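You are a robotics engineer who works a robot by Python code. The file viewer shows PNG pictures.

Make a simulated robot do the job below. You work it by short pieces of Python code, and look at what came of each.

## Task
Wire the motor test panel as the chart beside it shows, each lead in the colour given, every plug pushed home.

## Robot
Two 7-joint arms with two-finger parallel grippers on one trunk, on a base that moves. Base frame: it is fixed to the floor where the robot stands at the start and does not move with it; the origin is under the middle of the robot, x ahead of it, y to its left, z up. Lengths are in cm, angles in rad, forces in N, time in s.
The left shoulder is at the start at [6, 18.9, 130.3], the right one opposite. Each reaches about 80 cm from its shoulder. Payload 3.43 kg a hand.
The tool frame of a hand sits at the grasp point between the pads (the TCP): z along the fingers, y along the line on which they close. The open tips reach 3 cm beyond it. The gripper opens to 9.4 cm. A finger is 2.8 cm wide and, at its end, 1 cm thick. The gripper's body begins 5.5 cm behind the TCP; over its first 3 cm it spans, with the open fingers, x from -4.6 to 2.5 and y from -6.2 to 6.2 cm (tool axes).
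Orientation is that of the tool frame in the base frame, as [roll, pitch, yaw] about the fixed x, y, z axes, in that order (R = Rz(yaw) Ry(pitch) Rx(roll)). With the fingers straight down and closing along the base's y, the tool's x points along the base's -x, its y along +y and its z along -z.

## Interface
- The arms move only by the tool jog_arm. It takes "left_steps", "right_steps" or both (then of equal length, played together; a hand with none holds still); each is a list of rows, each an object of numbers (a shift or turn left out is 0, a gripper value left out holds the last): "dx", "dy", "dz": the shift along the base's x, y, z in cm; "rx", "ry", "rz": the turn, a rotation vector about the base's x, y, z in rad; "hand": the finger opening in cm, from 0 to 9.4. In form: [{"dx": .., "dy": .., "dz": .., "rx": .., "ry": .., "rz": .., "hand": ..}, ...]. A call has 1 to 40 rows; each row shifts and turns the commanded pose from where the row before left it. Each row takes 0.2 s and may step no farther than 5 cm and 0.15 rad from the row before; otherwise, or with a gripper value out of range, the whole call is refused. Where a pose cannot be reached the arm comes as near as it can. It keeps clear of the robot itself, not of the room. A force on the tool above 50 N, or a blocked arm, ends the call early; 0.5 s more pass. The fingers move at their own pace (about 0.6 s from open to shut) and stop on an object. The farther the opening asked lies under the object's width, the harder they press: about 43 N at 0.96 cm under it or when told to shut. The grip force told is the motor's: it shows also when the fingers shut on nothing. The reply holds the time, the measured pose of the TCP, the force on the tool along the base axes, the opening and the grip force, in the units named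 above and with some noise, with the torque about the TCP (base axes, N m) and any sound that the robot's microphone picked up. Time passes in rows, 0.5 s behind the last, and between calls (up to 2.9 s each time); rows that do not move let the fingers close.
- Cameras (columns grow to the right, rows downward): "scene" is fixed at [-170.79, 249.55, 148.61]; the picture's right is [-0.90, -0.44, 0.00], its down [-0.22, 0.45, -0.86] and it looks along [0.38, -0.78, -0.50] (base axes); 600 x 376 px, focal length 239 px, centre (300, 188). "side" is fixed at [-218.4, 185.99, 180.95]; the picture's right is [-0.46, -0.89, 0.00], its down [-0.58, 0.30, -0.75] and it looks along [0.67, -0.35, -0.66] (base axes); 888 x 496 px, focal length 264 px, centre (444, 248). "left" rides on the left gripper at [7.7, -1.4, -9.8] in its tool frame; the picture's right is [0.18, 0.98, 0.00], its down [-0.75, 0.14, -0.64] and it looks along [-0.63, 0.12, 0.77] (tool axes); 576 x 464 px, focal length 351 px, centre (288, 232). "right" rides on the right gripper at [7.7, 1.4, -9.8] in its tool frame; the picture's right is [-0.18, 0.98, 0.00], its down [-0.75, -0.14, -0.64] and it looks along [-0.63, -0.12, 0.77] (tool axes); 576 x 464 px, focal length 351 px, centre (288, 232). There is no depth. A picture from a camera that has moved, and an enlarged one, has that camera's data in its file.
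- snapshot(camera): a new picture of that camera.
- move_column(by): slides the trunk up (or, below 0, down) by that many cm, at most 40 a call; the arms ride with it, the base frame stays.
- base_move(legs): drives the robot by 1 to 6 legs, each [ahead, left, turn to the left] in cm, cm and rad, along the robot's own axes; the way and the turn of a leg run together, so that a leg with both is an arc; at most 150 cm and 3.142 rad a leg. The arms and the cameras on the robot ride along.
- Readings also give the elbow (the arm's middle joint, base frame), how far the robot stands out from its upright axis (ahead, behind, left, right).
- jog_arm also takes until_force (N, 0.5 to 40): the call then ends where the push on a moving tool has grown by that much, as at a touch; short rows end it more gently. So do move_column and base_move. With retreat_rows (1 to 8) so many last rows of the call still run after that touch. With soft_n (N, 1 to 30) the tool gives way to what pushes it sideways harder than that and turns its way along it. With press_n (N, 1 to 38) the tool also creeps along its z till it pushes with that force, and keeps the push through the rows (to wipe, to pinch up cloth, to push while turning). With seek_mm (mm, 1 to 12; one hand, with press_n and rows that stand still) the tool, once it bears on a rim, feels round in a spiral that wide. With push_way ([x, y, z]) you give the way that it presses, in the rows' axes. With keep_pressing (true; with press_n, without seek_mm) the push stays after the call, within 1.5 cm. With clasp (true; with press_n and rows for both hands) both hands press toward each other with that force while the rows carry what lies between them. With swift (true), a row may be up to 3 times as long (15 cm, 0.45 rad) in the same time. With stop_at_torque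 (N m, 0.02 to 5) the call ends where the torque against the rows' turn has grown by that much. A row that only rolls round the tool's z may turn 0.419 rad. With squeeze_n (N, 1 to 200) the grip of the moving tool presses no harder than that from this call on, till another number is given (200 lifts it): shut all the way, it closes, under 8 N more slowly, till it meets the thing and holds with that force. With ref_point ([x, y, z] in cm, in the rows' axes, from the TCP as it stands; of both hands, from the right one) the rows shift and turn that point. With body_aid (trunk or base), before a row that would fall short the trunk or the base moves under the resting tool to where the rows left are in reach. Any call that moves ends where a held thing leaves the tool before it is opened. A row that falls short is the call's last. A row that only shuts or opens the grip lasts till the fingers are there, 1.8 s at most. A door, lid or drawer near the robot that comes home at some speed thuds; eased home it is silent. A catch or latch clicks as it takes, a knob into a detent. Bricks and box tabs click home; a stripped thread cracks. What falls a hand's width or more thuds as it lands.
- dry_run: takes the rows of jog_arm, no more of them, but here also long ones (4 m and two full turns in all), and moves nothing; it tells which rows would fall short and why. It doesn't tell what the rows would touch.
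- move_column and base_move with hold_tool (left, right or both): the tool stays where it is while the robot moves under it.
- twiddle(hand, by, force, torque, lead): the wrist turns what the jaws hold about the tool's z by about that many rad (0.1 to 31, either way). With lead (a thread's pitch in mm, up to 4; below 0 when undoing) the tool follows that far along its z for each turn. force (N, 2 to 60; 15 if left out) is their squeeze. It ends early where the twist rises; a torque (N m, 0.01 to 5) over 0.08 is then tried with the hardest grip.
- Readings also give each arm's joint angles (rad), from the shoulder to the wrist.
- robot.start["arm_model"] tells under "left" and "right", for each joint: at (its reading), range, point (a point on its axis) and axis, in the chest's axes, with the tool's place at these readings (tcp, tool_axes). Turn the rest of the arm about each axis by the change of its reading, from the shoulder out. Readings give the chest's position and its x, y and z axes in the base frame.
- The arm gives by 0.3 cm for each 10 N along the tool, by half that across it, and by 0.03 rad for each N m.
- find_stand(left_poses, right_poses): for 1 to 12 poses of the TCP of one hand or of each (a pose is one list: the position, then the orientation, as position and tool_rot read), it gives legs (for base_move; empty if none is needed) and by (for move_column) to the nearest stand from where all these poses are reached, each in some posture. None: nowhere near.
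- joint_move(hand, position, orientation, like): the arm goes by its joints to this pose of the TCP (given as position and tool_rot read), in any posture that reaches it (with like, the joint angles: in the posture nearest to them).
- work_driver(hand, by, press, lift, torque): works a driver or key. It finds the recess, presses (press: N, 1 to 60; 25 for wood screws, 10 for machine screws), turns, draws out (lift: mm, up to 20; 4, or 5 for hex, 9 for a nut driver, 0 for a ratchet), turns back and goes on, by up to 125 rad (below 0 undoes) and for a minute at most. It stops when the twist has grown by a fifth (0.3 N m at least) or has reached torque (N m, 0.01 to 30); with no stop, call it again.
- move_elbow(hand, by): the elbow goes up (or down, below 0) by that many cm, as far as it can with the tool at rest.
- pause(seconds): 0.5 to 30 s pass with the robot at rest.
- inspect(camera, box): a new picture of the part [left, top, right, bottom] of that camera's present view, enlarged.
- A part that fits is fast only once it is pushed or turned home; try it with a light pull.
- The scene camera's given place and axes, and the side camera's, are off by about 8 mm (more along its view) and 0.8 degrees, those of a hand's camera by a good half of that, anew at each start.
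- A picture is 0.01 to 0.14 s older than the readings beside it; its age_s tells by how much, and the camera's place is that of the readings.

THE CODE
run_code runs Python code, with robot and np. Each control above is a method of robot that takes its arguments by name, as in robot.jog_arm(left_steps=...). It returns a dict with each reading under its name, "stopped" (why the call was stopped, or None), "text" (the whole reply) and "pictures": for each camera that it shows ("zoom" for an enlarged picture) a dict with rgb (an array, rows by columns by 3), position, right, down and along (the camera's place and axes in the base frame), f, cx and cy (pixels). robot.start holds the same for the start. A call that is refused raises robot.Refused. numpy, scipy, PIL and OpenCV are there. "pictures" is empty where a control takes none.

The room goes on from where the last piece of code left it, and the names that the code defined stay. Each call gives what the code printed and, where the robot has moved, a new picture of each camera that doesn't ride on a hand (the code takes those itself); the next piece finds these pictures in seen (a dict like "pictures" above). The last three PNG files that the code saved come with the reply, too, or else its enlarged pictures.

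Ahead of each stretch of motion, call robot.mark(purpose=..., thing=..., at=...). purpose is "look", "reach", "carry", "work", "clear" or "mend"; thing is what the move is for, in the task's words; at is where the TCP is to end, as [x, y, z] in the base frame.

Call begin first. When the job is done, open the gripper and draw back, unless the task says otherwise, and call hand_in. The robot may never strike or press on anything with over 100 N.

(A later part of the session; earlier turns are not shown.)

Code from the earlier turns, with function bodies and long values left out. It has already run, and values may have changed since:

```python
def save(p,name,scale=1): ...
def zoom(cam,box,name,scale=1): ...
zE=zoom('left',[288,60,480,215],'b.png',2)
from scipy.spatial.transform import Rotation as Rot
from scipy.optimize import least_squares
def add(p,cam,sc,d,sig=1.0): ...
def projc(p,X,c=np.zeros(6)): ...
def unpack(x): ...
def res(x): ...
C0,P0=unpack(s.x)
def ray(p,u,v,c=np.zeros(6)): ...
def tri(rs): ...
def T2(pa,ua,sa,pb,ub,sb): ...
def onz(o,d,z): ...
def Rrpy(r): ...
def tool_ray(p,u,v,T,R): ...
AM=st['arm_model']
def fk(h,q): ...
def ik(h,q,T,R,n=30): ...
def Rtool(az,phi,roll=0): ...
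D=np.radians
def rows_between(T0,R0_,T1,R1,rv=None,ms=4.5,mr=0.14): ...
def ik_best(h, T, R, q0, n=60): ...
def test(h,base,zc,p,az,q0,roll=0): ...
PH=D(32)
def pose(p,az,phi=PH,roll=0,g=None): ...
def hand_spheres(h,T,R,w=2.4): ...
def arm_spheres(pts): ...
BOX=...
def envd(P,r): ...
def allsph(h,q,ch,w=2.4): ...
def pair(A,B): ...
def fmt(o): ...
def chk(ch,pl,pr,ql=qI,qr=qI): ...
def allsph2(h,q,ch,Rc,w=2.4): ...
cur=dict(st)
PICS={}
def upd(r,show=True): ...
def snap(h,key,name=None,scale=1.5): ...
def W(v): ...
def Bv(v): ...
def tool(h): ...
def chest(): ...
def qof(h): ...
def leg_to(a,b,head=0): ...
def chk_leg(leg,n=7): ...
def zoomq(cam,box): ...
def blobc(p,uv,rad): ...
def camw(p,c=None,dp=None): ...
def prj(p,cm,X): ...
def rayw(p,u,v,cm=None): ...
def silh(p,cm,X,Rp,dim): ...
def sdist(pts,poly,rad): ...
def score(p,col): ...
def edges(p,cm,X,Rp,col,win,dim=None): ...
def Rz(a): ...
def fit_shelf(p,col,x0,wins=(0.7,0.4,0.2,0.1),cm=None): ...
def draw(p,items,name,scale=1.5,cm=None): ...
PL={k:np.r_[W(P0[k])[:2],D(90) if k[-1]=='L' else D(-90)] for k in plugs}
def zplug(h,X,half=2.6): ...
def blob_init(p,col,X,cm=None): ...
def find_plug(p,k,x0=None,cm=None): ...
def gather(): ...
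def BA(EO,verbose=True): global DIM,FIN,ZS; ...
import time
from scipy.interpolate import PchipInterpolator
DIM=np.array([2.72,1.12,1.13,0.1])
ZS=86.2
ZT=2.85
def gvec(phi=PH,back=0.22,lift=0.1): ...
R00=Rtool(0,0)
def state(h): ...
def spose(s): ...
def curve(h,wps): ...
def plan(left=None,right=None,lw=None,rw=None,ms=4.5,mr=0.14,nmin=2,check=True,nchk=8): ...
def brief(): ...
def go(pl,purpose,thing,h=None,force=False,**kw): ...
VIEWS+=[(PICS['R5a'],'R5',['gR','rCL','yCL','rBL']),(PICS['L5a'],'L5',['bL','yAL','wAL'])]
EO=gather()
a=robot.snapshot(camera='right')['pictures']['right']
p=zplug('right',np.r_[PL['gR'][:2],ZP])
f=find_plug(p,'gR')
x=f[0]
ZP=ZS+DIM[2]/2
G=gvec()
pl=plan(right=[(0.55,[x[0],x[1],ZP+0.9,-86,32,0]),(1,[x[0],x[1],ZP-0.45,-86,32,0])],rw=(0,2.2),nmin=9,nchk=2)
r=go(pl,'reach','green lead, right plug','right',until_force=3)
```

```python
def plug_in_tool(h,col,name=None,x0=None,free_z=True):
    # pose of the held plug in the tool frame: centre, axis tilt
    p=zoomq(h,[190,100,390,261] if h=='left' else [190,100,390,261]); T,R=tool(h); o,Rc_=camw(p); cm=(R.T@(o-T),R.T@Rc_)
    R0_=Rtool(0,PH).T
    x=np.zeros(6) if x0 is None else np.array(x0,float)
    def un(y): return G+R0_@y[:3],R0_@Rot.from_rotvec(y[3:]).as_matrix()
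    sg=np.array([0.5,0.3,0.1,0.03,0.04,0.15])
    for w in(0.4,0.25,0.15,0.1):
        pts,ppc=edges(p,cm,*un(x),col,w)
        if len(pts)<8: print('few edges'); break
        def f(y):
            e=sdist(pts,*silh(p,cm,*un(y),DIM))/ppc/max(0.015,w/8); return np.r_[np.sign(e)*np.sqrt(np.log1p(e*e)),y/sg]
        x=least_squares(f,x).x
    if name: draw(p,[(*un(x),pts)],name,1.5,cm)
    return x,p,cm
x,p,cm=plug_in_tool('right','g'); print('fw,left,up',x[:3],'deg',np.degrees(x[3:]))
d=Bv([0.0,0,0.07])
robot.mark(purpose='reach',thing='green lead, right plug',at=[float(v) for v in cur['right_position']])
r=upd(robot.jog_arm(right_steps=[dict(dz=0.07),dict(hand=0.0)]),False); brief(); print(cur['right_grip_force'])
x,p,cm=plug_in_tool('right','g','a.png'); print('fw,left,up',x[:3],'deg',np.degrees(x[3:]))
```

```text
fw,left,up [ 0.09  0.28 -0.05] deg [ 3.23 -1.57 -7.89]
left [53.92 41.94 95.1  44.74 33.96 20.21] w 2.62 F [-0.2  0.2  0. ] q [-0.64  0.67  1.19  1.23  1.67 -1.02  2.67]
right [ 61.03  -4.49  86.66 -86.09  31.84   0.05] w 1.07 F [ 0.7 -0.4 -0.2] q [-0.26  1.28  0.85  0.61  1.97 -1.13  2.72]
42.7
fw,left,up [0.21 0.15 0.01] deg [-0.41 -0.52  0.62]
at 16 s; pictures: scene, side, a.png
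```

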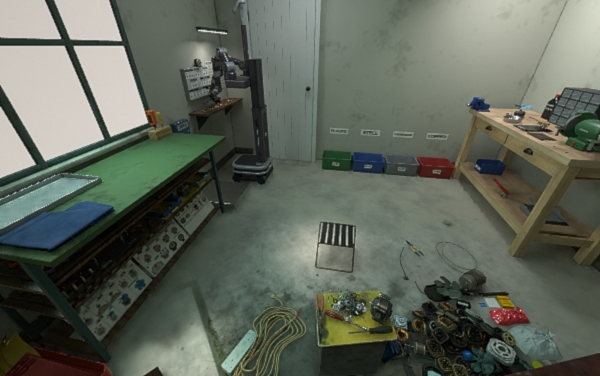

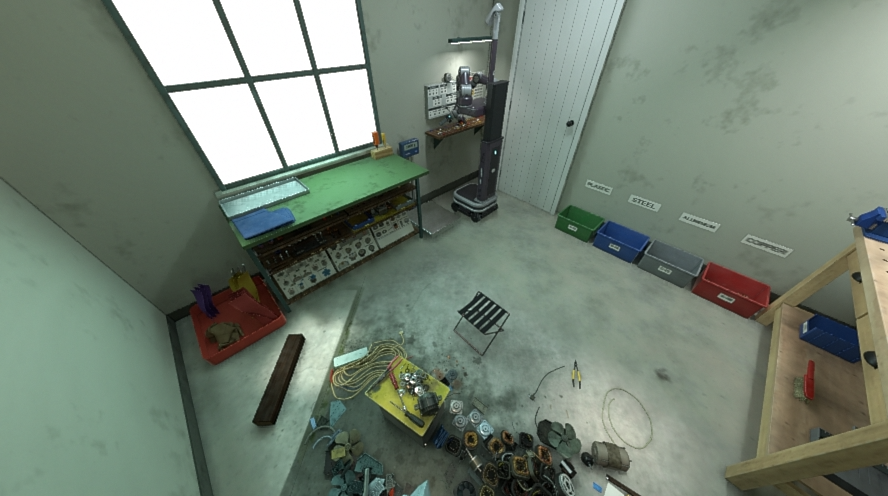

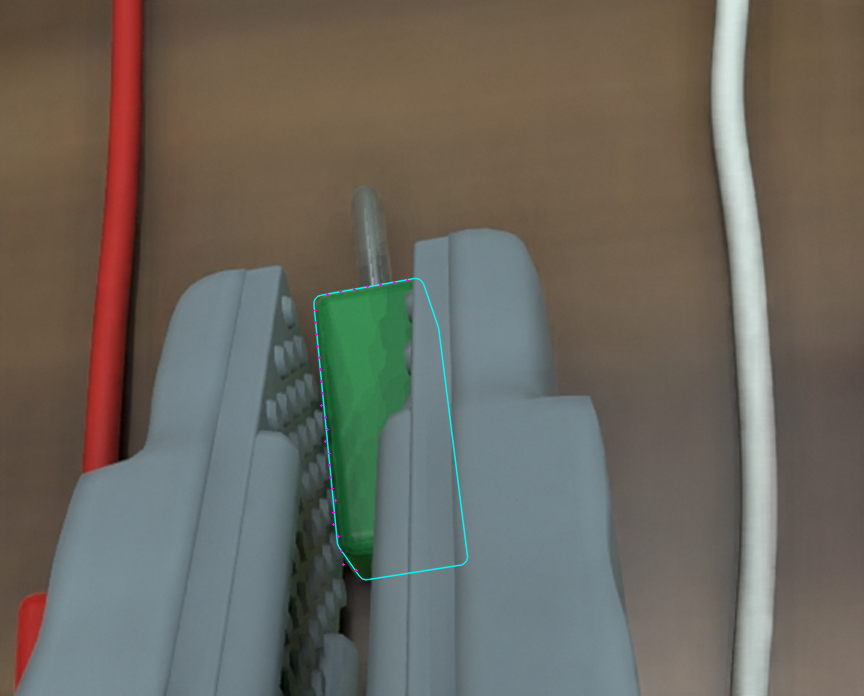

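```python
f=find_plug(PICS['L5a'],'gL'); print(f[0] if f else None)
f=find_plug(zE,'gL'); print(f[0] if f else None); PL['gL']=f[0]; xg=f[0]
ZP=86.72
pl=plan(right=[(0.25,[59.8,-3,89.5,-70,32,-3]),(0.8,[55,2,91,-8,32,-22])],
        left=[(0.3,[54.5,40,94.5,47,34,18]),(0.7,[58.5,34,92.5,64,33,8]),(1,[xg[0]-0.5,xg[1]-1,ZP+3,80,32,0])],nchk=10)
```

```text
[62.33 31.83  1.53]
[62.46 31.52  1.53]
n 25 arms (-1.2, 0.5) {('right', 'panel'): (2.8, 0.1), ('right', 'shelf'): (1.5, 0.1), ('left', 'panel'): (1.1, 1.0), ('left', 'shelf'): (3.2, 1.0)} | {'left': array([-0.68,  1.58,  0.26,  0.67,  2.28, -1.38,  2.59]), 'right': array([-0.32,  0.87,  1.25,  1.41,  0.61, -1.37,  2.95])}
left hand would fall short: row 11, 12 (row 11: the arm would meet the other arm; short by 0.6 cm and 0.035 rad; the last pose is in reach with the trunk moved by -25.0 cm; with body_aid the robot looks for a place from which the rows are in reach)
at 16 s; pictures: scene, side
```

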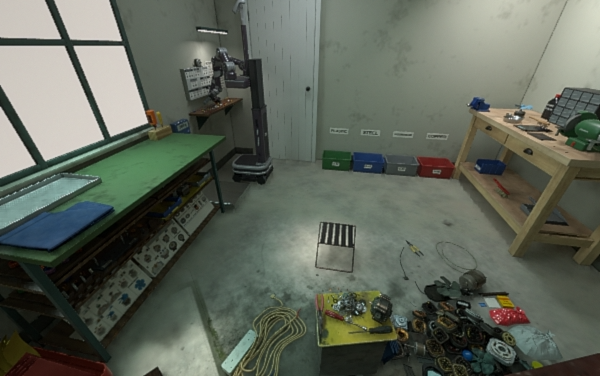

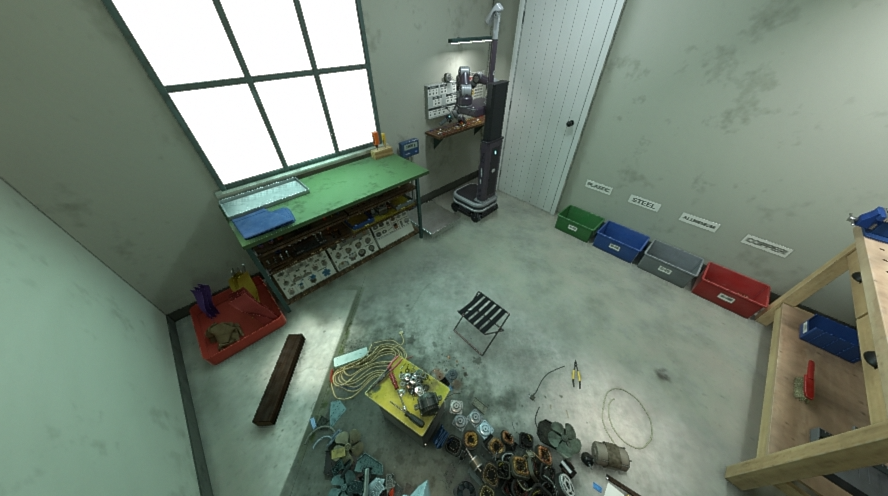

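```python
AX={h:np.array(AM[h]['axis'])/np.linalg.norm(AM[h]['axis'],axis=1)[:,None] for h in AM}; PT={h:np.array(AM[h]['point']) for h in AM}
KK={h:[np.array([[0,-a[2],a[1]],[a[2],0,-a[0]],[-a[1],a[0],0]]) for a in AX[h]] for h in AM}
def fkv(h,Q,c,Rc):
    M=len(Q); R=np.tile(Rc,(M,1,1)); t=np.tile(c,(M,1)); pts=[]
    for i in range(7):
        p=PT[h][i]; pts.append(R@p+t); d=(Q[:,i]-AM[h]['at'][i])[:,None,None]; K=KK[h][i]
        Ri=np.eye(3)+np.sin(d)*K+(1-np.cos(d))*(K@K); t=np.einsum('mij,mj->mi',R,p-Ri@p)+t; R=R@Ri
    return R@np.array(AM[h]['tcp'])+t,R@np.array(AM[h]['tool_axes']).T,np.stack(pts,1)
def lsph(h):
    S=[([x,y,2.35],0.5) for x in(-0.9,0.9) for y in(-1.5,1.5)]+[([0,y,z],1.4) for y in(-1.4,1.4) for z in(0,-3)]
    S+=[([x,y,z],1.5) for x in(-3.1,1.0) for y in(-3.5,0,3.5) for z in(-6.8,-9.3)]
    sy=-1 if h=='left' else 1
    S+=[([8.7,sy*1.65,-11.0],2.4),([5.5,sy*1.0,-12],1.0),([0,0,-13],3.6),([0,0,-16.5],3.7),([0,0,-20.5],4.4),(G+Rtool(0,PH).T@[2.3,0,0],0.5)]
    return np.array([s[0] for s in S],float),np.array([s[1] for s in S])
LS={h:lsph(h) for h in AM}
AW=[];AR=[]
for (i,j,ra,n) in((1,2,5.5,3),(2,3,5.2,3),(3,4,4.8,2),(4,5,3.9,4)):
    for t in np.arange(n)/n: w=np.zeros(7); w[i]=1-t; w[j]=t; AW.append(w); AR.append(ra)
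AW=np.array(AW); AR=np.array(AR)
def sphv(h,T,R,pts): return np.concatenate([T[:,None]+np.einsum('mij,sj->msi',R,LS[h][0]),np.einsum('sj,mjk->msk',AW,pts)],1),np.r_[LS[h][1],AR]
def statev(T,R):
    M=R@R00.T; return np.c_[T+R@G,np.degrees(np.arctan2(-M[:,0,1],M[:,1,1])),np.degrees(np.arctan2(-M[:,2,0],M[:,2,2])),np.degrees(np.arcsin(np.clip(M[:,2,1],-1,1)))]
def boxd(P,lo,hi):
    q=np.maximum(np.array(lo)-P,P-np.array(hi)); return np.linalg.norm(np.maximum(q,0),axis=-1)+np.minimum(q.max(-1),0)
HS=('left','right'); SOFT={}
QLO=np.array([-2.1,-0.15,-0.2,0.25,-2.7,-1.85,-2.85]); QHI=np.array([2.1,2.55,1.55,2.42,2.7,-0.45,2.82])
def optimise(via,K=10,cable=None,anchor=None,q0=None,cRc=None,marm=3.5,menv=1.5,mshelf=2.8,iters=60,qinit=None,soft=True,verbose=True):
    """via: {hand:[(k,state,weights)]}; a hand not in via holds still. cable: max distance of plug rears (held-held, or held hand to anchor=(hand,point))."""
    c,Rc=cRc or chest(); q0=q0 or {h:qof(h) for h in HS}; mv=[h for h in HS if h in via]; nv=7*len(mv)
    off={}
    for h in HS:
        off[h]=np.zeros(3) if cRc else tool(h)[0]-fkv(h,q0[h][None],c,Rc)[0][0]
    def geo(Q):
        o={}
        for h in HS:
            q=Q[:,7*mv.index(h):7*mv.index(h)+7] if h in mv else np.tile(q0[h],(len(Q),1))
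            T,R,pts=fkv(h,q,c+off[h],Rc); o[h]=(q,T,R,statev(T,R),*sphv(h,T,R,pts))
        return o
    x0=np.concatenate([q0[h] for h in mv]); g0=geo(x0[None])
    boxes=[(k,*v,(mshelf if k=='shelf' else 3.0 if k in('door','side') else menv),3.0) for k,v in BOX.items()]+([(k,*v,0.3,0.7) for k,v in SOFT.items()] if soft else [])
    ramp=np.minimum(1,np.arange(1,K+1)/2.)
    d0={(h,b[0]):boxd(g0[h][4][0],b[1],b[2])-g0[h][5] for h in mv for b in boxes}
    def feat(Q,kk,rep=False):
        g=geo(Q); lin=[];pen=[]; info={}
        for h in mv:
            q,T,R,s,P,r=g[h]; lin+=[s[:,:3]*0.06,R.reshape(-1,9)*0.55,q*0.35]
            pen+=[np.maximum(0,q-QHI)*6,np.maximum(0,QLO-q)*6]
            for b in boxes:
                d=boxd(P,b[1],b[2])-r; m=np.minimum(b[3],d0[h,b[0]][None]+ramp[kk][:,None]*np.maximum(0,b[3]-d0[h,b[0]][None]))
                pen.append(np.linalg.norm(np.maximum(0,m-d),axis=1)[:,None]*b[4]*0.3); info[h[0]+'-'+b[0]]=d.min(1)
            d=boxd((P[:,:-12]-c)@Rc,[-12,-28,-22],[14,28,-3])-r[:-12]; pen.append(np.linalg.norm(np.maximum(0,2-d),axis=1)[:,None]); info[h[0]+'-chest']=d.min(1)
            for k,s_,w in via[h]: pen.append((kk==k-1)[:,None]*(s-np.array(s_,float))*np.array(w,float)*[1,1,1,.3,.3,.3])
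        A,B=g['left'],g['right']; d=np.linalg.norm(A[4][:,:,None]-B[4][:,None],axis=3)-A[5][:,None]-B[5][None]
        pen.append(np.linalg.norm(np.maximum(0,marm-d).reshape(len(Q),-1),axis=1)[:,None]*0.6); info['arms']=d.min((1,2))
        if cable:
            rear=lambda h:g[h][1]+g[h][2]@(G+Rtool(0,PH).T@[-4.0,0,0])
            L=np.linalg.norm(rear(anchor[0])-np.array(anchor[1]) if anchor else rear('left')-rear('right'),axis=1)
            pen.append(np.maximum(0,L-cable)[:,None]*1.0); info['cable']=L
        if rep: return g,info
        return np.concatenate(lin,1),np.concatenate(pen,1)
    kk=np.arange(K); l0=feat(x0[None],kk[:1])[0]
    D1=np.eye(K+1)[1:]-np.eye(K+1)[:-1]; D2=D1[1:]-D1[:-1]; DD=np.vstack([D1,1.5*D2])*np.sqrt(K/10)
    def resid(Q): l,p=feat(Q,kk); return np.r_[(DD@np.vstack([l0,l])).ravel(),p.ravel()]
    Q=np.tile(x0,(K,1)) if qinit is None else x0+np.outer(np.arange(1,K+1)/K,np.concatenate([qinit[h] for h in mv])-x0)
    r=resid(Q); lam=1.0
    for it in range(iters):
        E=np.concatenate([Q[None]+1e-5*np.eye(nv)[:,None],Q[None]]).reshape(-1,nv); l,p=feat(E,np.tile(kk,nv+1)); l=l.reshape(nv+1,K,-1); p=p.reshape(nv+1,K,-1)
        dl=((l[:-1]-l[-1])/1e-5).transpose(1,2,0); dp=((p[:-1]-p[-1])/1e-5).transpose(1,2,0)
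        J=np.vstack([np.einsum('rk,kfv->rfkv',DD[:,1:],dl).reshape(-1,K*nv),np.einsum('rk,kfv->rfkv',np.eye(K),dp).reshape(-1,K*nv)])
        H=J.T@J; gr=J.T@r; old=r@r
        for tr in range(10):
            Qn=Q-np.linalg.solve(H+lam*np.eye(K*nv),gr).reshape(K,nv); rn=resid(Qn)
            if rn@rn<old: Q,r=Qn,rn; lam=max(lam/3,1e-3); break
            lam*=4
        if it>12 and old-r@r<2e-4*old: break
    g,info=feat(Q,kk,True)
    if verbose:
        print('opt it',it,'cost',round(r@r,2),{k:(round(float(v.min()),1),int(v.argmin())+1) for k,v in info.items() if k!='cable' and (v.min()<3 or k=='arms')},('cable %.1f..%.1f'%(info['cable'].max(),info['cable'][-1])) if cable else '')
        for h in mv: print('  ',h,'end',g[h][3][-1].round(1),'q',g[h][0][-1],'q7max',g[h][0][:,6].max().round(2))
    return dict(S={h:g[h][3] for h in mv},q={h:g[h][0][-1] for h in HS},info=info,via=via,K=K)
from scipy.interpolate import CubicSpline
def rows_of(o,lw=None,rw=None,ms=4.3,mr=0.135,nmin=4,dry=True):
    K=o['K']; cv={}
    for h,S in o['S'].items():
        S=S.copy()
        for k,s_,w in o['via'][h]:
            m=np.array(w)>=2; S[k-1,m]=np.array(s_,float)[m]
        cv[h]=CubicSpline(np.linspace(0,1,K+1),np.vstack([state(h),S]),bc_type='natural')
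    uu=np.linspace(0,1,101); dl=np.zeros(100)
    for h in cv:
        P=[spose(s) for s in cv[h](uu)]; T=np.array([p[0] for p in P]); R=Rot.from_matrix(np.array([p[1] for p in P]))
        dl=np.maximum(dl,np.maximum(np.linalg.norm(np.diff(T,axis=0),axis=1)/ms,(R[1:]*R[:-1].inv()).magnitude()/mr))
    dl=dl+0.1*dl.mean(); L=np.r_[0,np.cumsum(dl)]; n=int(max(nmin,np.ceil(L[-1])+1)); assert n<=40,n
    sp=np.ones(n); sp[0]=sp[-1]=0.5; u=np.interp(np.r_[0,np.cumsum(sp)]/sp.sum()*L[-1],L,uu); rows={}
    for h in cv:
        P=[spose(s) for s in cv[h](u)]
        rr=[dict(zip(('dx','dy','dz','rx','ry','rz'),[float(v) for v in np.r_[Bv(P[i+1][0]-P[i][0]),Bv(Rot.from_matrix(P[i+1][1]@P[i][1].T).as_rotvec())]])) for i in range(n)]
        w=lw if h=='left' else rw
        if w is not None: rr[min(n-1,int(w[0]*n))]['hand']=float(w[1])
        rows[h+'_steps']=rr
    pl=dict(rows=rows,end={h:cv[h](1.0) for h in cv},n=n)
    pl['dry']=robot.dry_run(**rows)['text'] if dry else 'every row (not tested)'; print('n',n,pl['dry']); return pl
HARD=[3]*6
t0=time.time()
sr=state('right')
o=optimise({'left':[(10,[xg[0]-0.5,xg[1]-1,ZP+3,79,32,0],HARD)],'right':[(1,sr+[-0.3,0.3,2.0,4,0,0],[.3,.3,.6,.1,.1,.1]),(10,[55,2,91,-8,32,-22],[.03,.03,.1,.03,.03,.01])]},cable=28.5,anchor=('right',[xg[0],xg[1]-4,ZP]))
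print(time.time()-t0); print(o['S']['right'].round(0)); print(o['S']['left'].round(0)); pl=rows_of(o)
```

```text
opt it 22 cost 0.5 {'l-panel': (1.5, 10), 'r-panel': (2.5, 1), 'r-shelf': (1.9, 1), 'arms': (3.5, 10)} cable 28.5..28.5
   left end [62.  30.5 89.7 79.  32.   0. ] q [-0.69  1.51  0.46  0.5   2.28 -1.4   2.55] q7max 2.82
   right end [ 54.2   0.9  90.4 -13.   54.6 -11.7] q [-0.15  0.36  1.55  1.26  0.64 -0.67  2.82] q7max 2.82
1.4253900051116943
[[ 61.  -4.  89. -82.  33.  -1.]
 [ 61.  -4.  90. -77.  35.  -2.]
 [ 60.  -4.  90. -71.  39.  -3.]
 [ 60.  -4.  90. -64.  43.  -4.]
 [ 59.  -3.  90. -57.  47.  -5.]
 [ 59.  -3.  90. -49.  51.  -6.]
 [ 58.  -2.  90. -40.  54.  -6.]
 [ 57.  -1.  90. -31.  56.  -7.]
 [ 55.  -0.  90. -22.  56.  -9.]
 [ 54.   1.  90. -13.  55. -12.]]
[[55. 41. 94. 48. 33. 18.]
 [56. 41. 94. 51. 32. 15.]
 [56. 40. 93. 53. 31. 12.]
 [57. 40. 92. 56. 30.  9.]
 [58. 39. 91. 59. 30.  6.]
 [59. 38. 91. 63. 31.  3.]
 [60. 37. 91. 67. 32.  2.]
 [61. 35. 90. 71. 33.  1.]
 [62. 33. 90. 76. 33.  0.]
 [62. 31. 90. 79. 32.  0.]]
n 13 every row is in reach
at 16 s; pictures: scene, side
```

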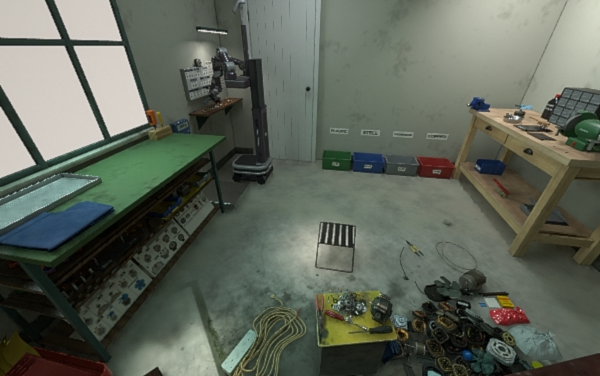

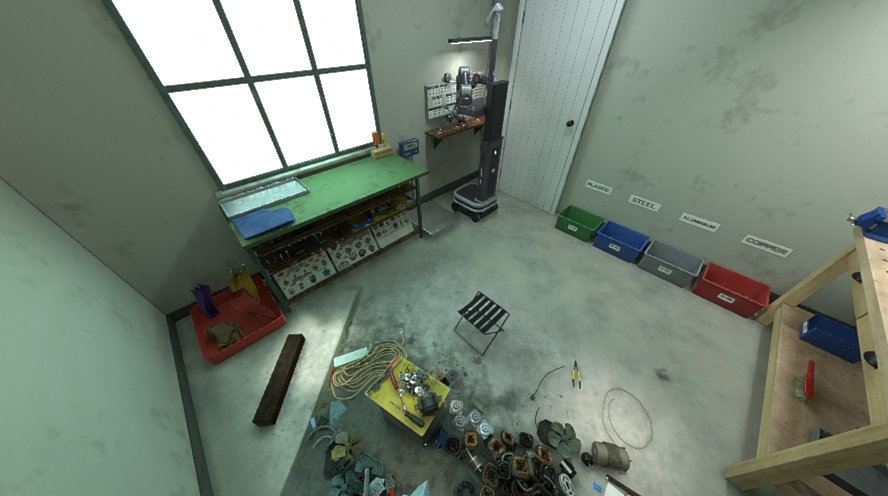

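```python
o=optimise({'left':[(10,[xg[0]-0.5,xg[1]-1,ZP+3,79,32,0],HARD)],'right':[(1,sr+[-0.3,0.3,2.0,4,0,0],[.3,.3,.6,.1,.1,.1]),(10,[55,2,91,-8,32,-22],[.03,.03,.1,.03,.03,.01])]},cable=27.8,anchor=('right',[xg[0],xg[1]-4,ZP]))
pl=rows_of(o)
go(pl,'reach','green lead, left plug','left')
snap('left','L6','l.png'); 
p=zplug('left',np.r_[xg[:2],ZP]); f=find_plug(p,'gL'); print(f[0],np.degrees(f[0][2]),len(f[1]),f[3])
x,p_,cm=plug_in_tool('right','g'); print('fw,left,up',x[:3],'deg',np.degrees(x[3:]))
zoom('scene',[176,60,246,124],'a.png',2)
```

```text
opt it 59 cost 1.04 {'l-panel': (1.5, 10), 'r-panel': (1.5, 10), 'r-shelf': (1.9, 1), 'arms': (3.1, 10)} cable 28.0..28.0
   left end [62.  30.5 89.7 79.  32.  -0. ] q [-0.69  1.51  0.48  0.47  2.28 -1.41  2.55] q7max 2.77
   right end [ 59.7  -1.9  91.1 -77.2  79.7  -1.3] q [ 0.08  0.62  1.11  0.98  2.71 -0.44  1.67] q7max 2.72
n 9 every row is in reach
left [62.15 30.5  89.77 79.02 32.02  0.08] w 2.62 F [-0.2 -0.6 -0.1] q [-0.69  1.5   0.48  0.48  2.28 -1.41  2.55]
right [ 59.64  -2.05  91.2  -77.33  79.46  -1.16] w 1.08 F [0.3 0.1 1.4] q [ 0.08  0.76  0.79  1.28  2.56 -0.34  1.83]
[61.96 31.47  1.46] 83.37478554912654 53 0.007309671615072117
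fw,left,up [0.15 0.19 0.  ] deg [-0.22 -0.13  0.34]
a.png 5.87 times; it has an f, cx and cy of its own (376, 600, 3) 1405.2 822.9 752.0
at 19 s; pictures: scene, side, l.png, a.png
```

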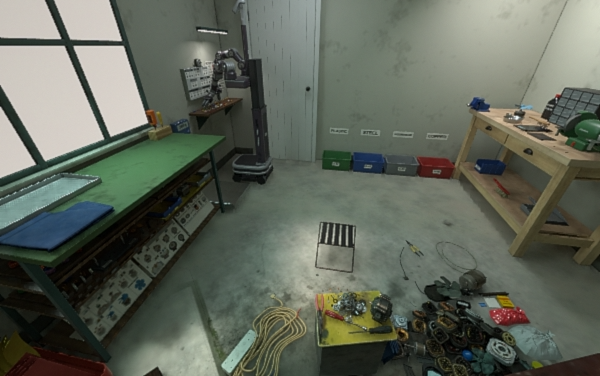

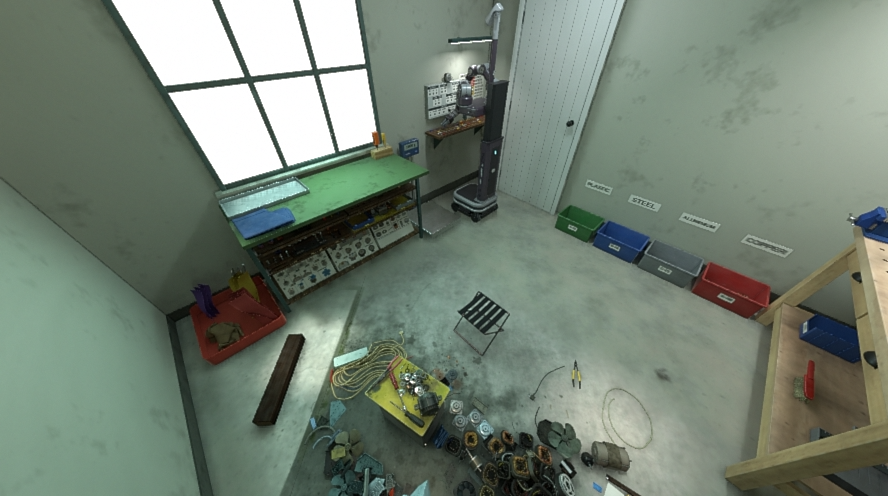

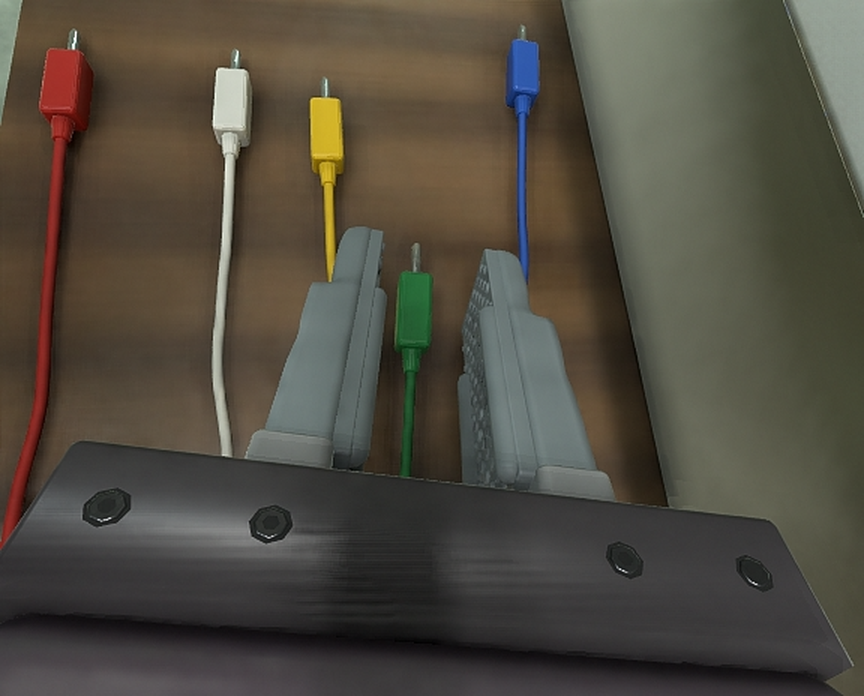

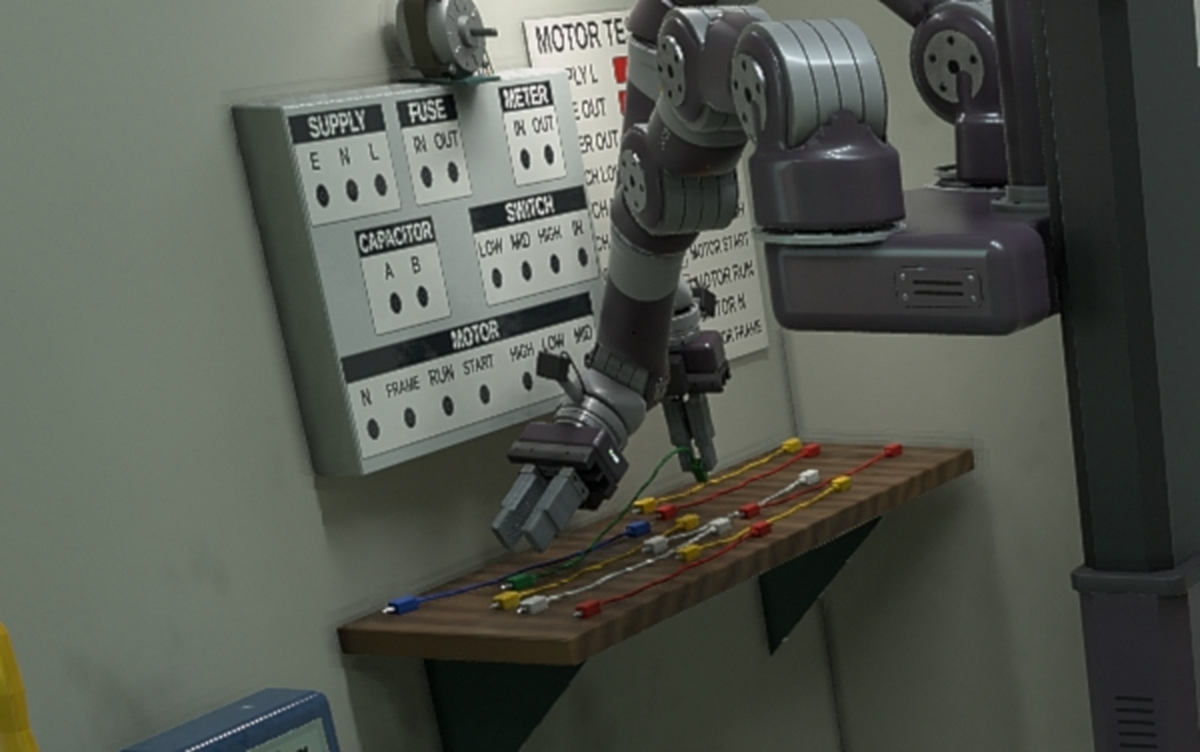

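```python
def grab(h,x,az,thing,w=2.2,dz=0,side=0,check=True):
    v=np.array([np.cos(D(az)),np.sin(D(az))]); n=np.array([-v[1],v[0]]); xy=np.array(x[:2])+n*side
    wp=[(0.55,[*xy,ZP+0.9+dz,az,32,0]),(1,[*xy,ZP-0.42+dz,az,32,0])]
    pl=plan(**{h:wp,h[0]+'w':(0,w)},nmin=8,nchk=2,check=check)
    pl['rows'][h+'_steps']+=[dict(dz=0.08),dict(hand=0.0)]
    r=go(pl,'reach',thing,h,until_force=3,retreat_rows=2); print('grip',cur[h+'_grip_force']); return r
r=grab('left',f[0],80,'green lead, left plug')
x,p_,cm=plug_in_tool('left','g','a.png'); print('fw,left,up',x[:3],'deg',np.degrees(x[3:]))
```

```text
n 8 arms (4.2, 0.5) {('left', 'panel'): (2.1, 0.5), ('left', 'shelf'): (-0.2, 1.0), ('right', 'panel'): (1.6, 1.0)} | {'left': array([-0.66,  1.74,  0.15,  0.62,  2.27, -1.37,  2.58])}
every row is in reach
  >> a touch in row 6; it went on from row 9
left [61.83 31.33 87.82 79.9  31.9   0.23] w 0.0 F [ 0.1 -0.4  0.1] q [-0.67  1.6   0.43  0.44  2.28 -1.41  2.55]
right [ 59.63  -2.05  91.2  -77.33  79.46  -1.16] w 1.08 F [ 0.4 -0.  -0.3] q [ 0.08  0.76  0.79  1.28  2.56 -0.34  1.83]
grip 32.9
few edges
fw,left,up [0. 0. 0.] deg [0. 0. 0.]
at 22 s; pictures: scene, side, a.png
```

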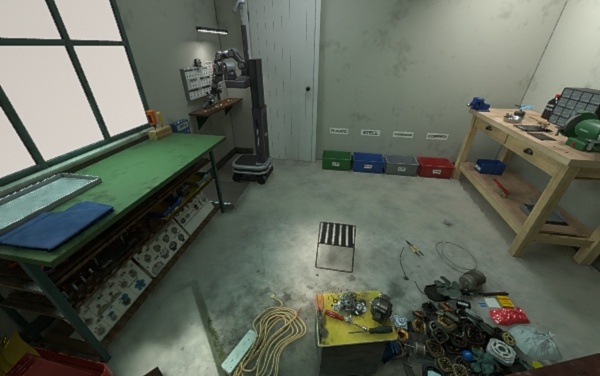

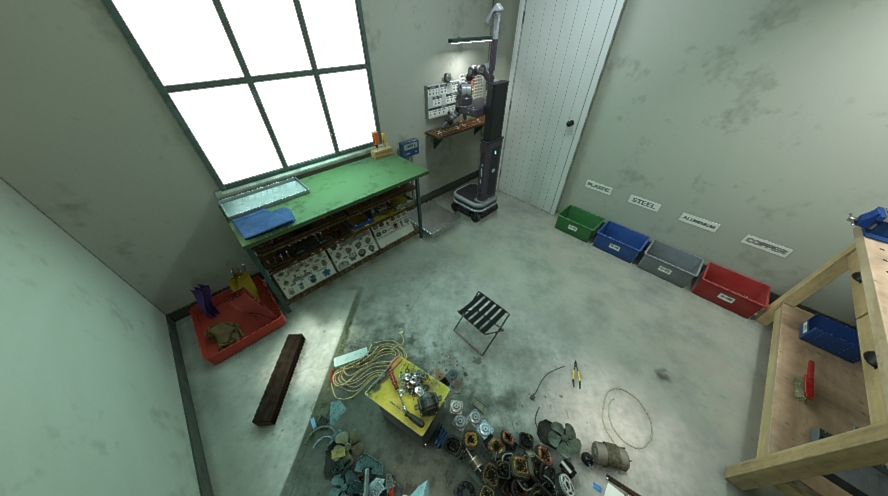

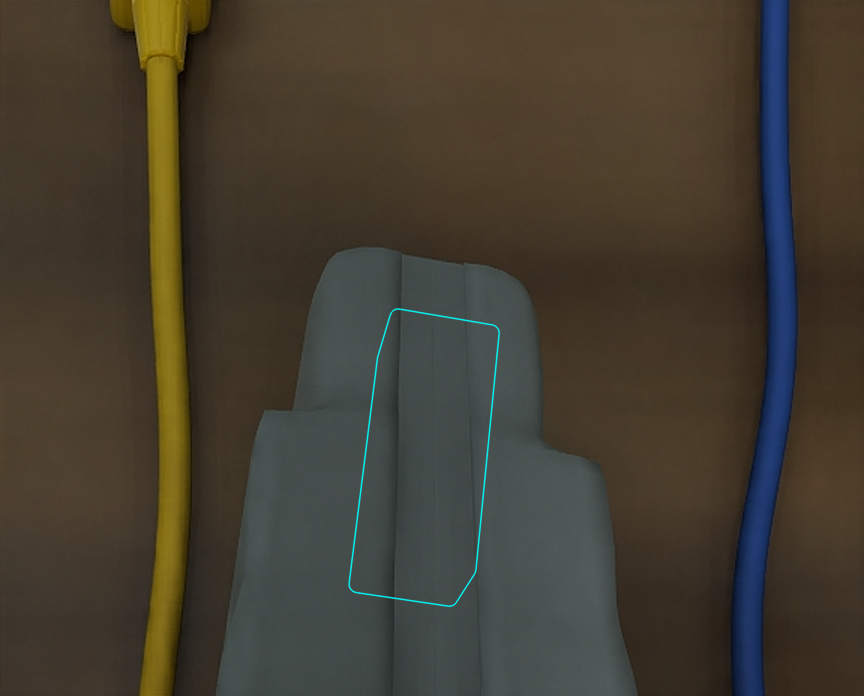

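```python
print(r['text'])
robot.mark(purpose='mend',thing='green lead, left plug',at=[float(v) for v in cur['left_position']])
upd(robot.jog_arm(left_steps=[dict(dz=0.15),dict(hand=2.6)]),False); brief()
p=zplug('left',np.r_[f[0][:2],ZP],3.5); save(p,'a.png',1.5); f=find_plug(p,'gL',f[0]); print(f[0],np.degrees(f[0][2]),len(f[1]),f[3])
zoom('scene',[192,84,226,112],'b.png',2); zoom('side',[430,108,470,136],'c.png',1.5)
```

```text
time: 21.8
left_position: [50.98, 45.19, 90.04]
left_tool_rot: [-3.134, -1.014, 1.668]
left_ft_force: [0.2, -0.4, 0.1]
left_moment: [-0.02, 0.03, 0.0]
left_width: 0.0
left_grip_force: 32.9
left_joint angles: [-0.674, 1.597, 0.431, 0.436, 2.283, -1.41, 2.546]
left_elbow: [34.24, 35.42, 120.03]
right_position: [58.06, 14.3, 94.18]
right_tool_rot: [3.121, -0.184, -1.066]
right_ft_force: [0.4, 0.1, -0.3]
right_moment: [-0.01, -0.01, 0.03]
right_width: 1.08
right_grip_force: 43.5
right_joint angles: [0.077, 0.756, 0.785, 1.278, 2.562, -0.339, 1.827]
right_elbow: [44.48, 15.32, 139.13]
left joints allow a turn about the tool's z of: [5.585, -0.524]
a touch in row 6; it went on from row 9
trunk travel left (down, up): [-87.6, 11.4]
robot x, y, heading: [7.41, 26.51, 0.288]
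stands out: [51.1, 26.1, 28.0, 33.9]
chest position: [7.73, 26.18, 130.33]
chest axes: [[0.9593, 0.2824, -0.0021], [-0.2824, 0.9593, 0.001], [0.0023, -0.0004, 1.0]]
stops so far: 1, the hardest at 58 N
left [61.69 31.43 88.   80.04 32.3   0.14] w 2.6 F [-0.6  0.3  1. ] q [-0.67  1.57  0.45  0.45  2.28 -1.4   2.55]
right [ 59.64  -2.05  91.2  -77.33  79.46  -1.16] w 1.08 F [-0.1  0.2 -0.5] q [ 0.08  0.76  0.79  1.28  2.56 -0.34  1.83]
[62.08 31.37  1.44] 82.26982706541129 52 0.010055610363203868
b.png 13.43 times; it has an f, cx and cy of its own (376, 600, 3) 3211.9 1522.0 1396.6
c.png 16.00 times; it has an f, cx and cy of its own (496, 888, 3) 4225.9 348.0 2264.0
at 23 s; pictures: scene, side, a.png, b.png, c.png
```

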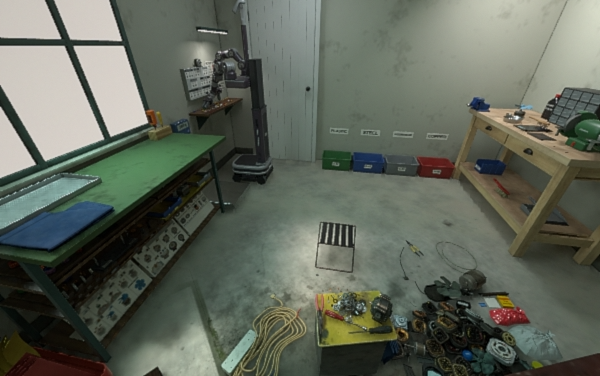

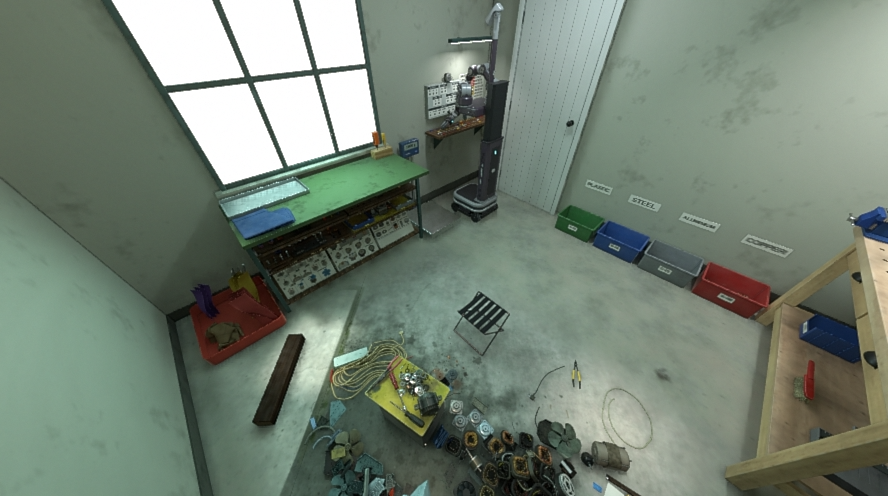

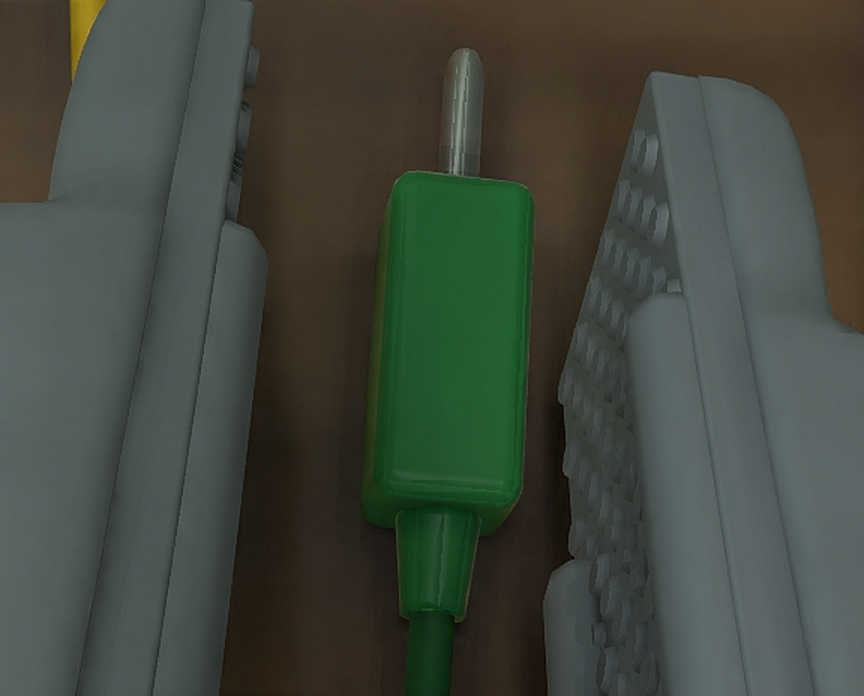

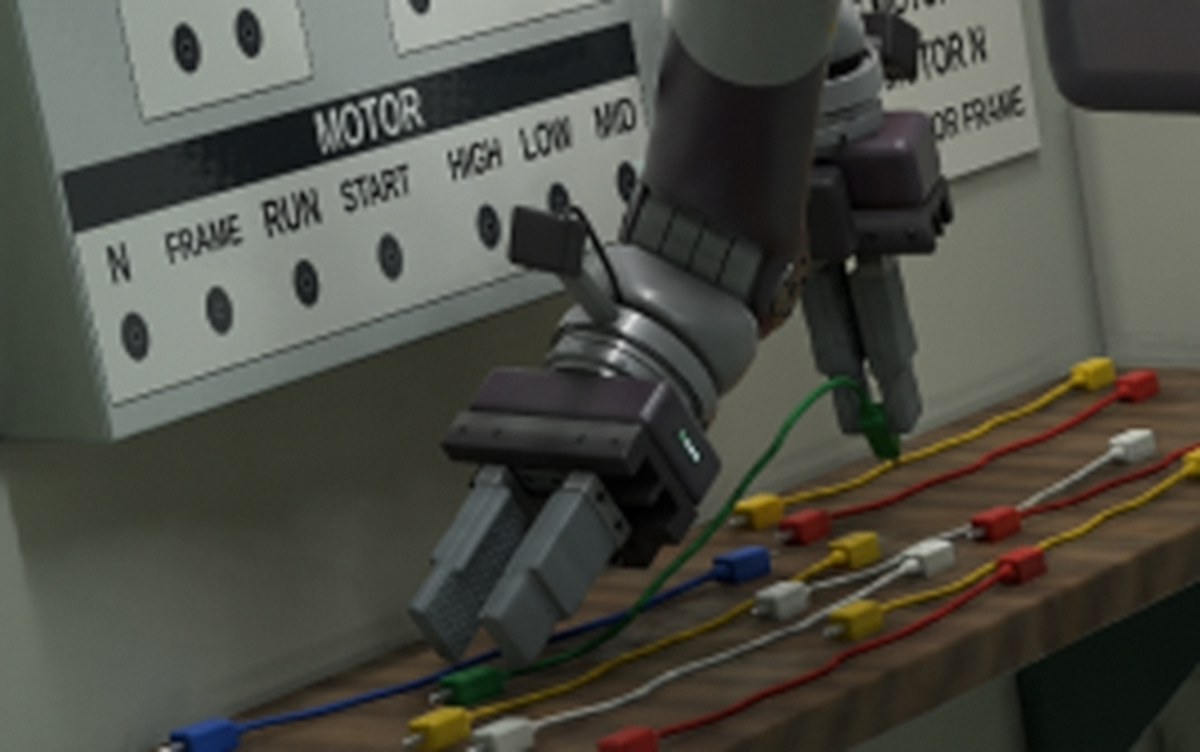

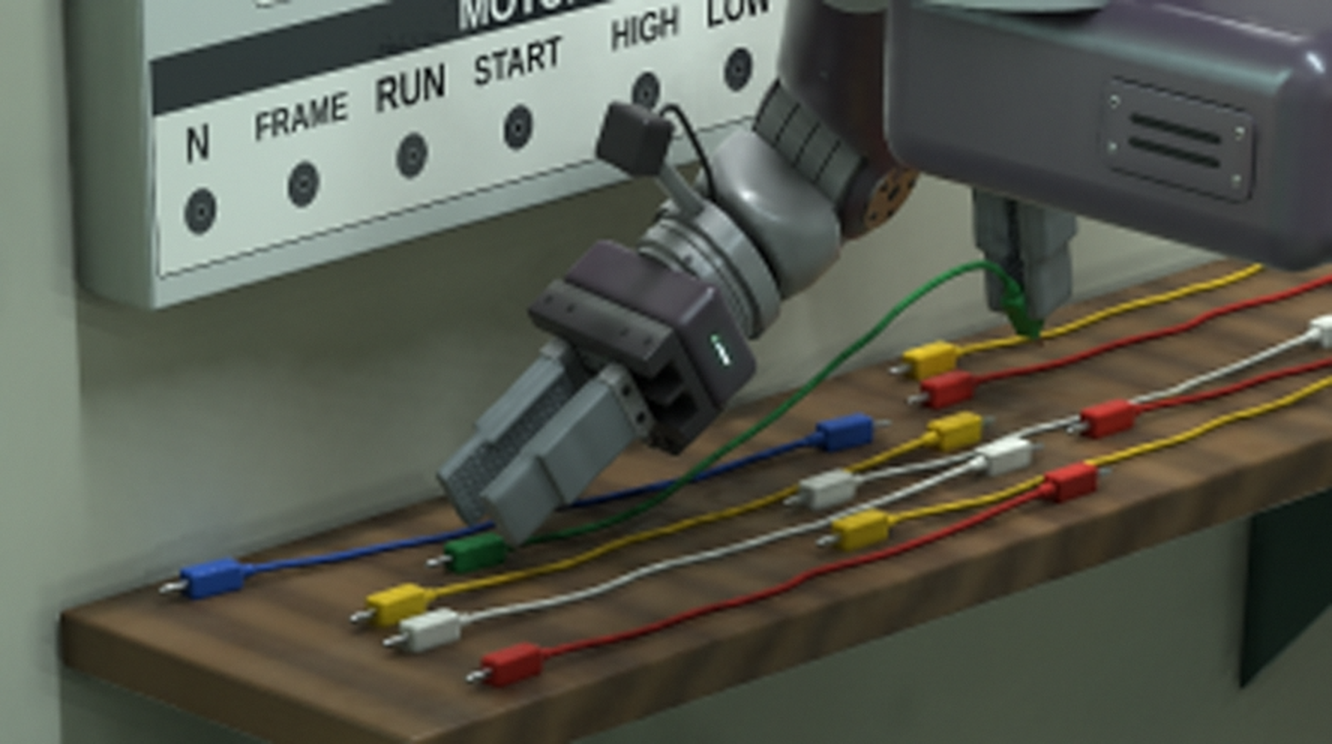

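```python
def grab(h,x,az,thing,w=None,side=0,check=False,n=8,purpose='reach',bias=np.zeros(3)):
    v=np.array([np.cos(D(az)),np.sin(D(az))]); nn=np.array([-v[1],v[0]]); xy=np.array(x[:2])+nn*side+bias[:2]
    z0=state(h)[2]; wp=[(0.5,[*xy,min(ZP+1.3,z0-0.2),az,32,0]),(1,[*xy,ZP-0.45,az,32,0])]
    pl=plan(**{h:wp,h[0]+'w':None if w is None else (0,w)},nmin=n,nchk=2,check=check)
    r=go(pl,purpose,thing,h,until_force=3); s=state(h)
    if s[2]>ZP+0.35: print('STOPPED HIGH',s[2]); return False
    r=upd(robot.jog_arm(**{h+'_steps':[dict(dz=0.07),dict(hand=0.0)]}),False); print('touch z',s[2].round(2),'->',state(h),'w',cur[h+'_width'],'grip',cur[h+'_grip_force']); return 0.9<cur[h+'_width']<1.2
print(grab('left',f[0],80,'green lead, left plug',n=5,purpose='mend'))
x,p_,cm=plug_in_tool('left','g','a.png'); print('fw,left,up',x[:3],'deg',np.degrees(x[3:]))
```

```text
every row is in reach
  >> stopped in row 5 (left hand): the force on the tool changed by as much as was asked; the commanded pose now lies on the row's line, as far along as the tool got
left [62.25 31.33 86.52 79.97 31.56 -0.05] w 2.59 F [ 0.6 -0.2  0.4] q [-0.67  1.71  0.34  0.38  2.28 -1.44  2.52]
right [ 59.65  -2.05  91.19 -77.33  79.46  -1.16] w 1.08 F [-0.3 -0.5  0.3] q [ 0.08  0.76  0.79  1.28  2.56 -0.34  1.83]
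touch z 86.52 -> [62.07 31.3  86.67 79.95 31.56  0.01] w 1.07 grip 43.0
True
fw,left,up [ 0.24  0.01 -0.06] deg [ 0.46  1.34 -0.74]
at 25 s; pictures: scene, side, a.png
```

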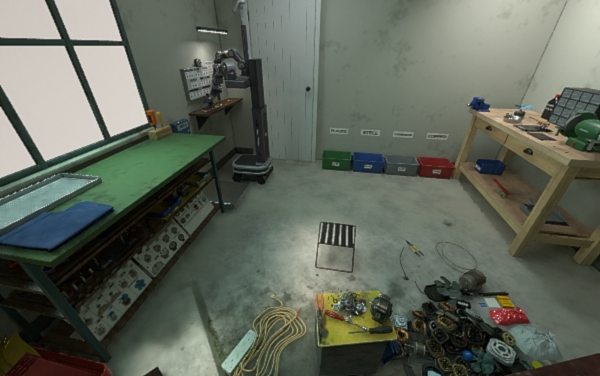

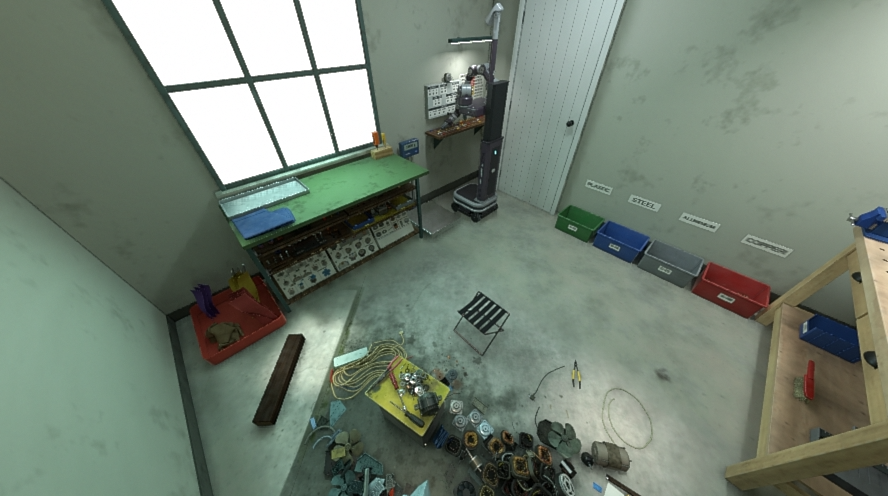

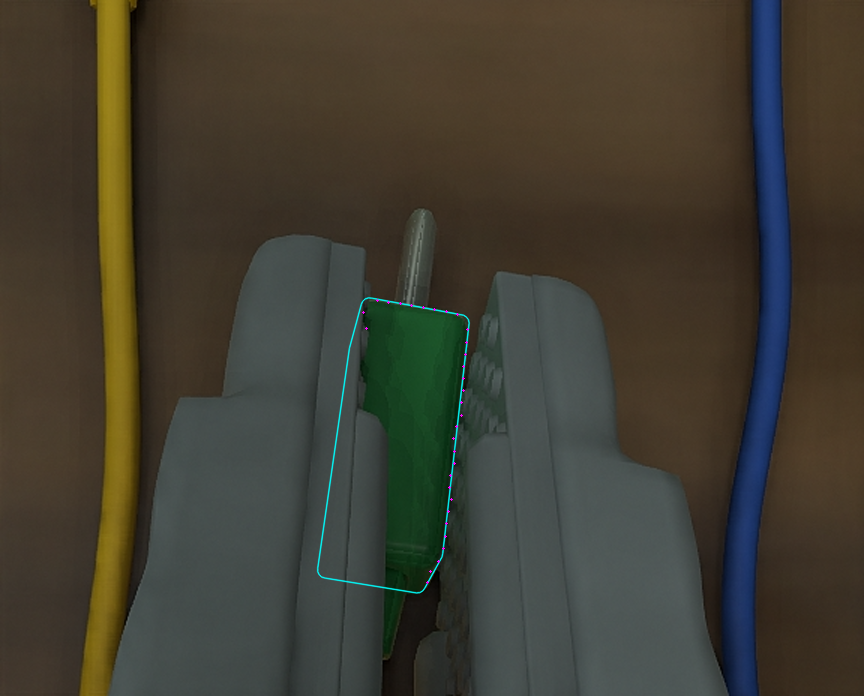

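```python
SK={k:np.array([66.3,43.84-d,z]) for k,d,z in [('SE',0,121.66),('SN',4.5,121.66),('SL',9,121.66),('FI',16.5,121.66),('FO',21,121.66),('EI',34,121.66),('EO',38.5,121.66),
 ('CA',7.5,112.04),('CB',12,112.04),('WL',25,112.04),('WM',30.5,112.04),('WH',36,112.04),('WI',41.5,112.04),('MN',0,102.42),('MF',6,102.42),('MR',12.5,102.42),('MS',19,102.42),('MH',27,102.42),('ML',33,102.42),('MM',39,102.42)]}
NAME=dict(SE='SUPPLY E',SN='SUPPLY N',SL='SUPPLY L',FI='FUSE IN',FO='FUSE OUT',EI='METER IN',EO='METER OUT',CA='CAPACITOR A',CB='CAPACITOR B',WL='SWITCH LOW',WM='SWITCH MID',WH='SWITCH HIGH',WI='SWITCH IN',MN='MOTOR N',MF='MOTOR FRAME',MR='MOTOR RUN',MS='MOTOR START',MH='MOTOR HIGH',ML='MOTOR LOW',MM='MOTOR MID')
SOFF=np.array([0,0.15,0.25])
def pre(k,gap=2.0,roll=0): return np.r_[SK[k]+SOFF-[3.1+gap,0,0],0,32,roll]
WPRE=[3,3,3,3,3,0.02]
sl=state('left')
o=optimise({'right':[(11,pre('MF',4),[.05,.1,.1,.05,.05,0]),(12,pre('MF',2),WPRE)],'left':[(1,sl+[-0.5,0,2,-3,0,0],[.3,.2,.6,.1,.1,.1]),(12,[58,55,114,0,32,35],[.03,.02,.03,.03,.03,.01])]},K=12,cable=25.5+2.5,qinit={'right':np.array([-0.9,.55,1.2,.8,1.2,-.7,2.7]),'left':np.array([0.4,.3,.95,2.0,0,-1.2,2.4])})
print(np.c_[o['S']['left'],o['S']['right'],o['info']['cable'],o['info']['arms']].round(0)); pl=rows_of(o)
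```

```text
opt it 24 cost 1.82 {'l-panel': (2.6, 7), 'l-shelf': (2.0, 1), 'r-panel': (1.5, 1), 'arms': (3.4, 1)} cable 26.9..14.4
   left end [ 60.3  52.3 105.3   2.6  34.5  16.8] q [ 0.25  0.36  0.95  1.95 -0.01 -1.12  2.79] q7max 2.82
   right end [ 61.2  38.  102.7   0.   32.   12.2] q [-0.97  0.44  1.39  0.8   1.21 -0.75  2.82] q7max 2.82
[[ 62.  32.  89.  73.  30.   1.  60.  -0.  93. -73.  76.  -3.  27.   3.]
 [ 61.  34.  90.  65.  29.   3.  60.   2.  94. -68.  73.  -3.  26.   4.]
 [ 61.  36.  92.  56.  29.   6.  60.   5.  96. -62.  70.  -1.  26.   5.]
 [ 61.  39.  93.  47.  30.  10.  61.   8.  97. -56.  68.   1.  26.   4.]
 [ 62.  41.  95.  39.  31.  13.  61.  12.  98. -49.  65.   3.  25.   3.]
 [ 62.  44.  96.  30.  33.  16.  61.  15.  98. -42.  62.   6.  25.   3.]
 [ 62.  46.  98.  23.  34.  18.  62.  19.  99. -34.  59.   8.  23.   3.]
 [ 61.  48.  99.  17.  35.  19.  62.  24. 100. -26.  54.  10.  21.   4.]
 [ 61.  49. 101.  12.  36.  18.  61.  28. 101. -19.  49.  12.  19.   3.]
 [ 61.  50. 102.   8.  36.  17.  61.  32. 102. -11.  43.  13.  17.   3.]
 [ 61.  51. 104.   5.  35.  17.  61.  35. 102.  -4.  37.  13.  15.   3.]
 [ 60.  52. 105.   3.  34.  17.  61.  38. 103.   0.  32.  12.  14.   4.]]
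n 16 every row is in reach
at 25 s; pictures: scene, side
```

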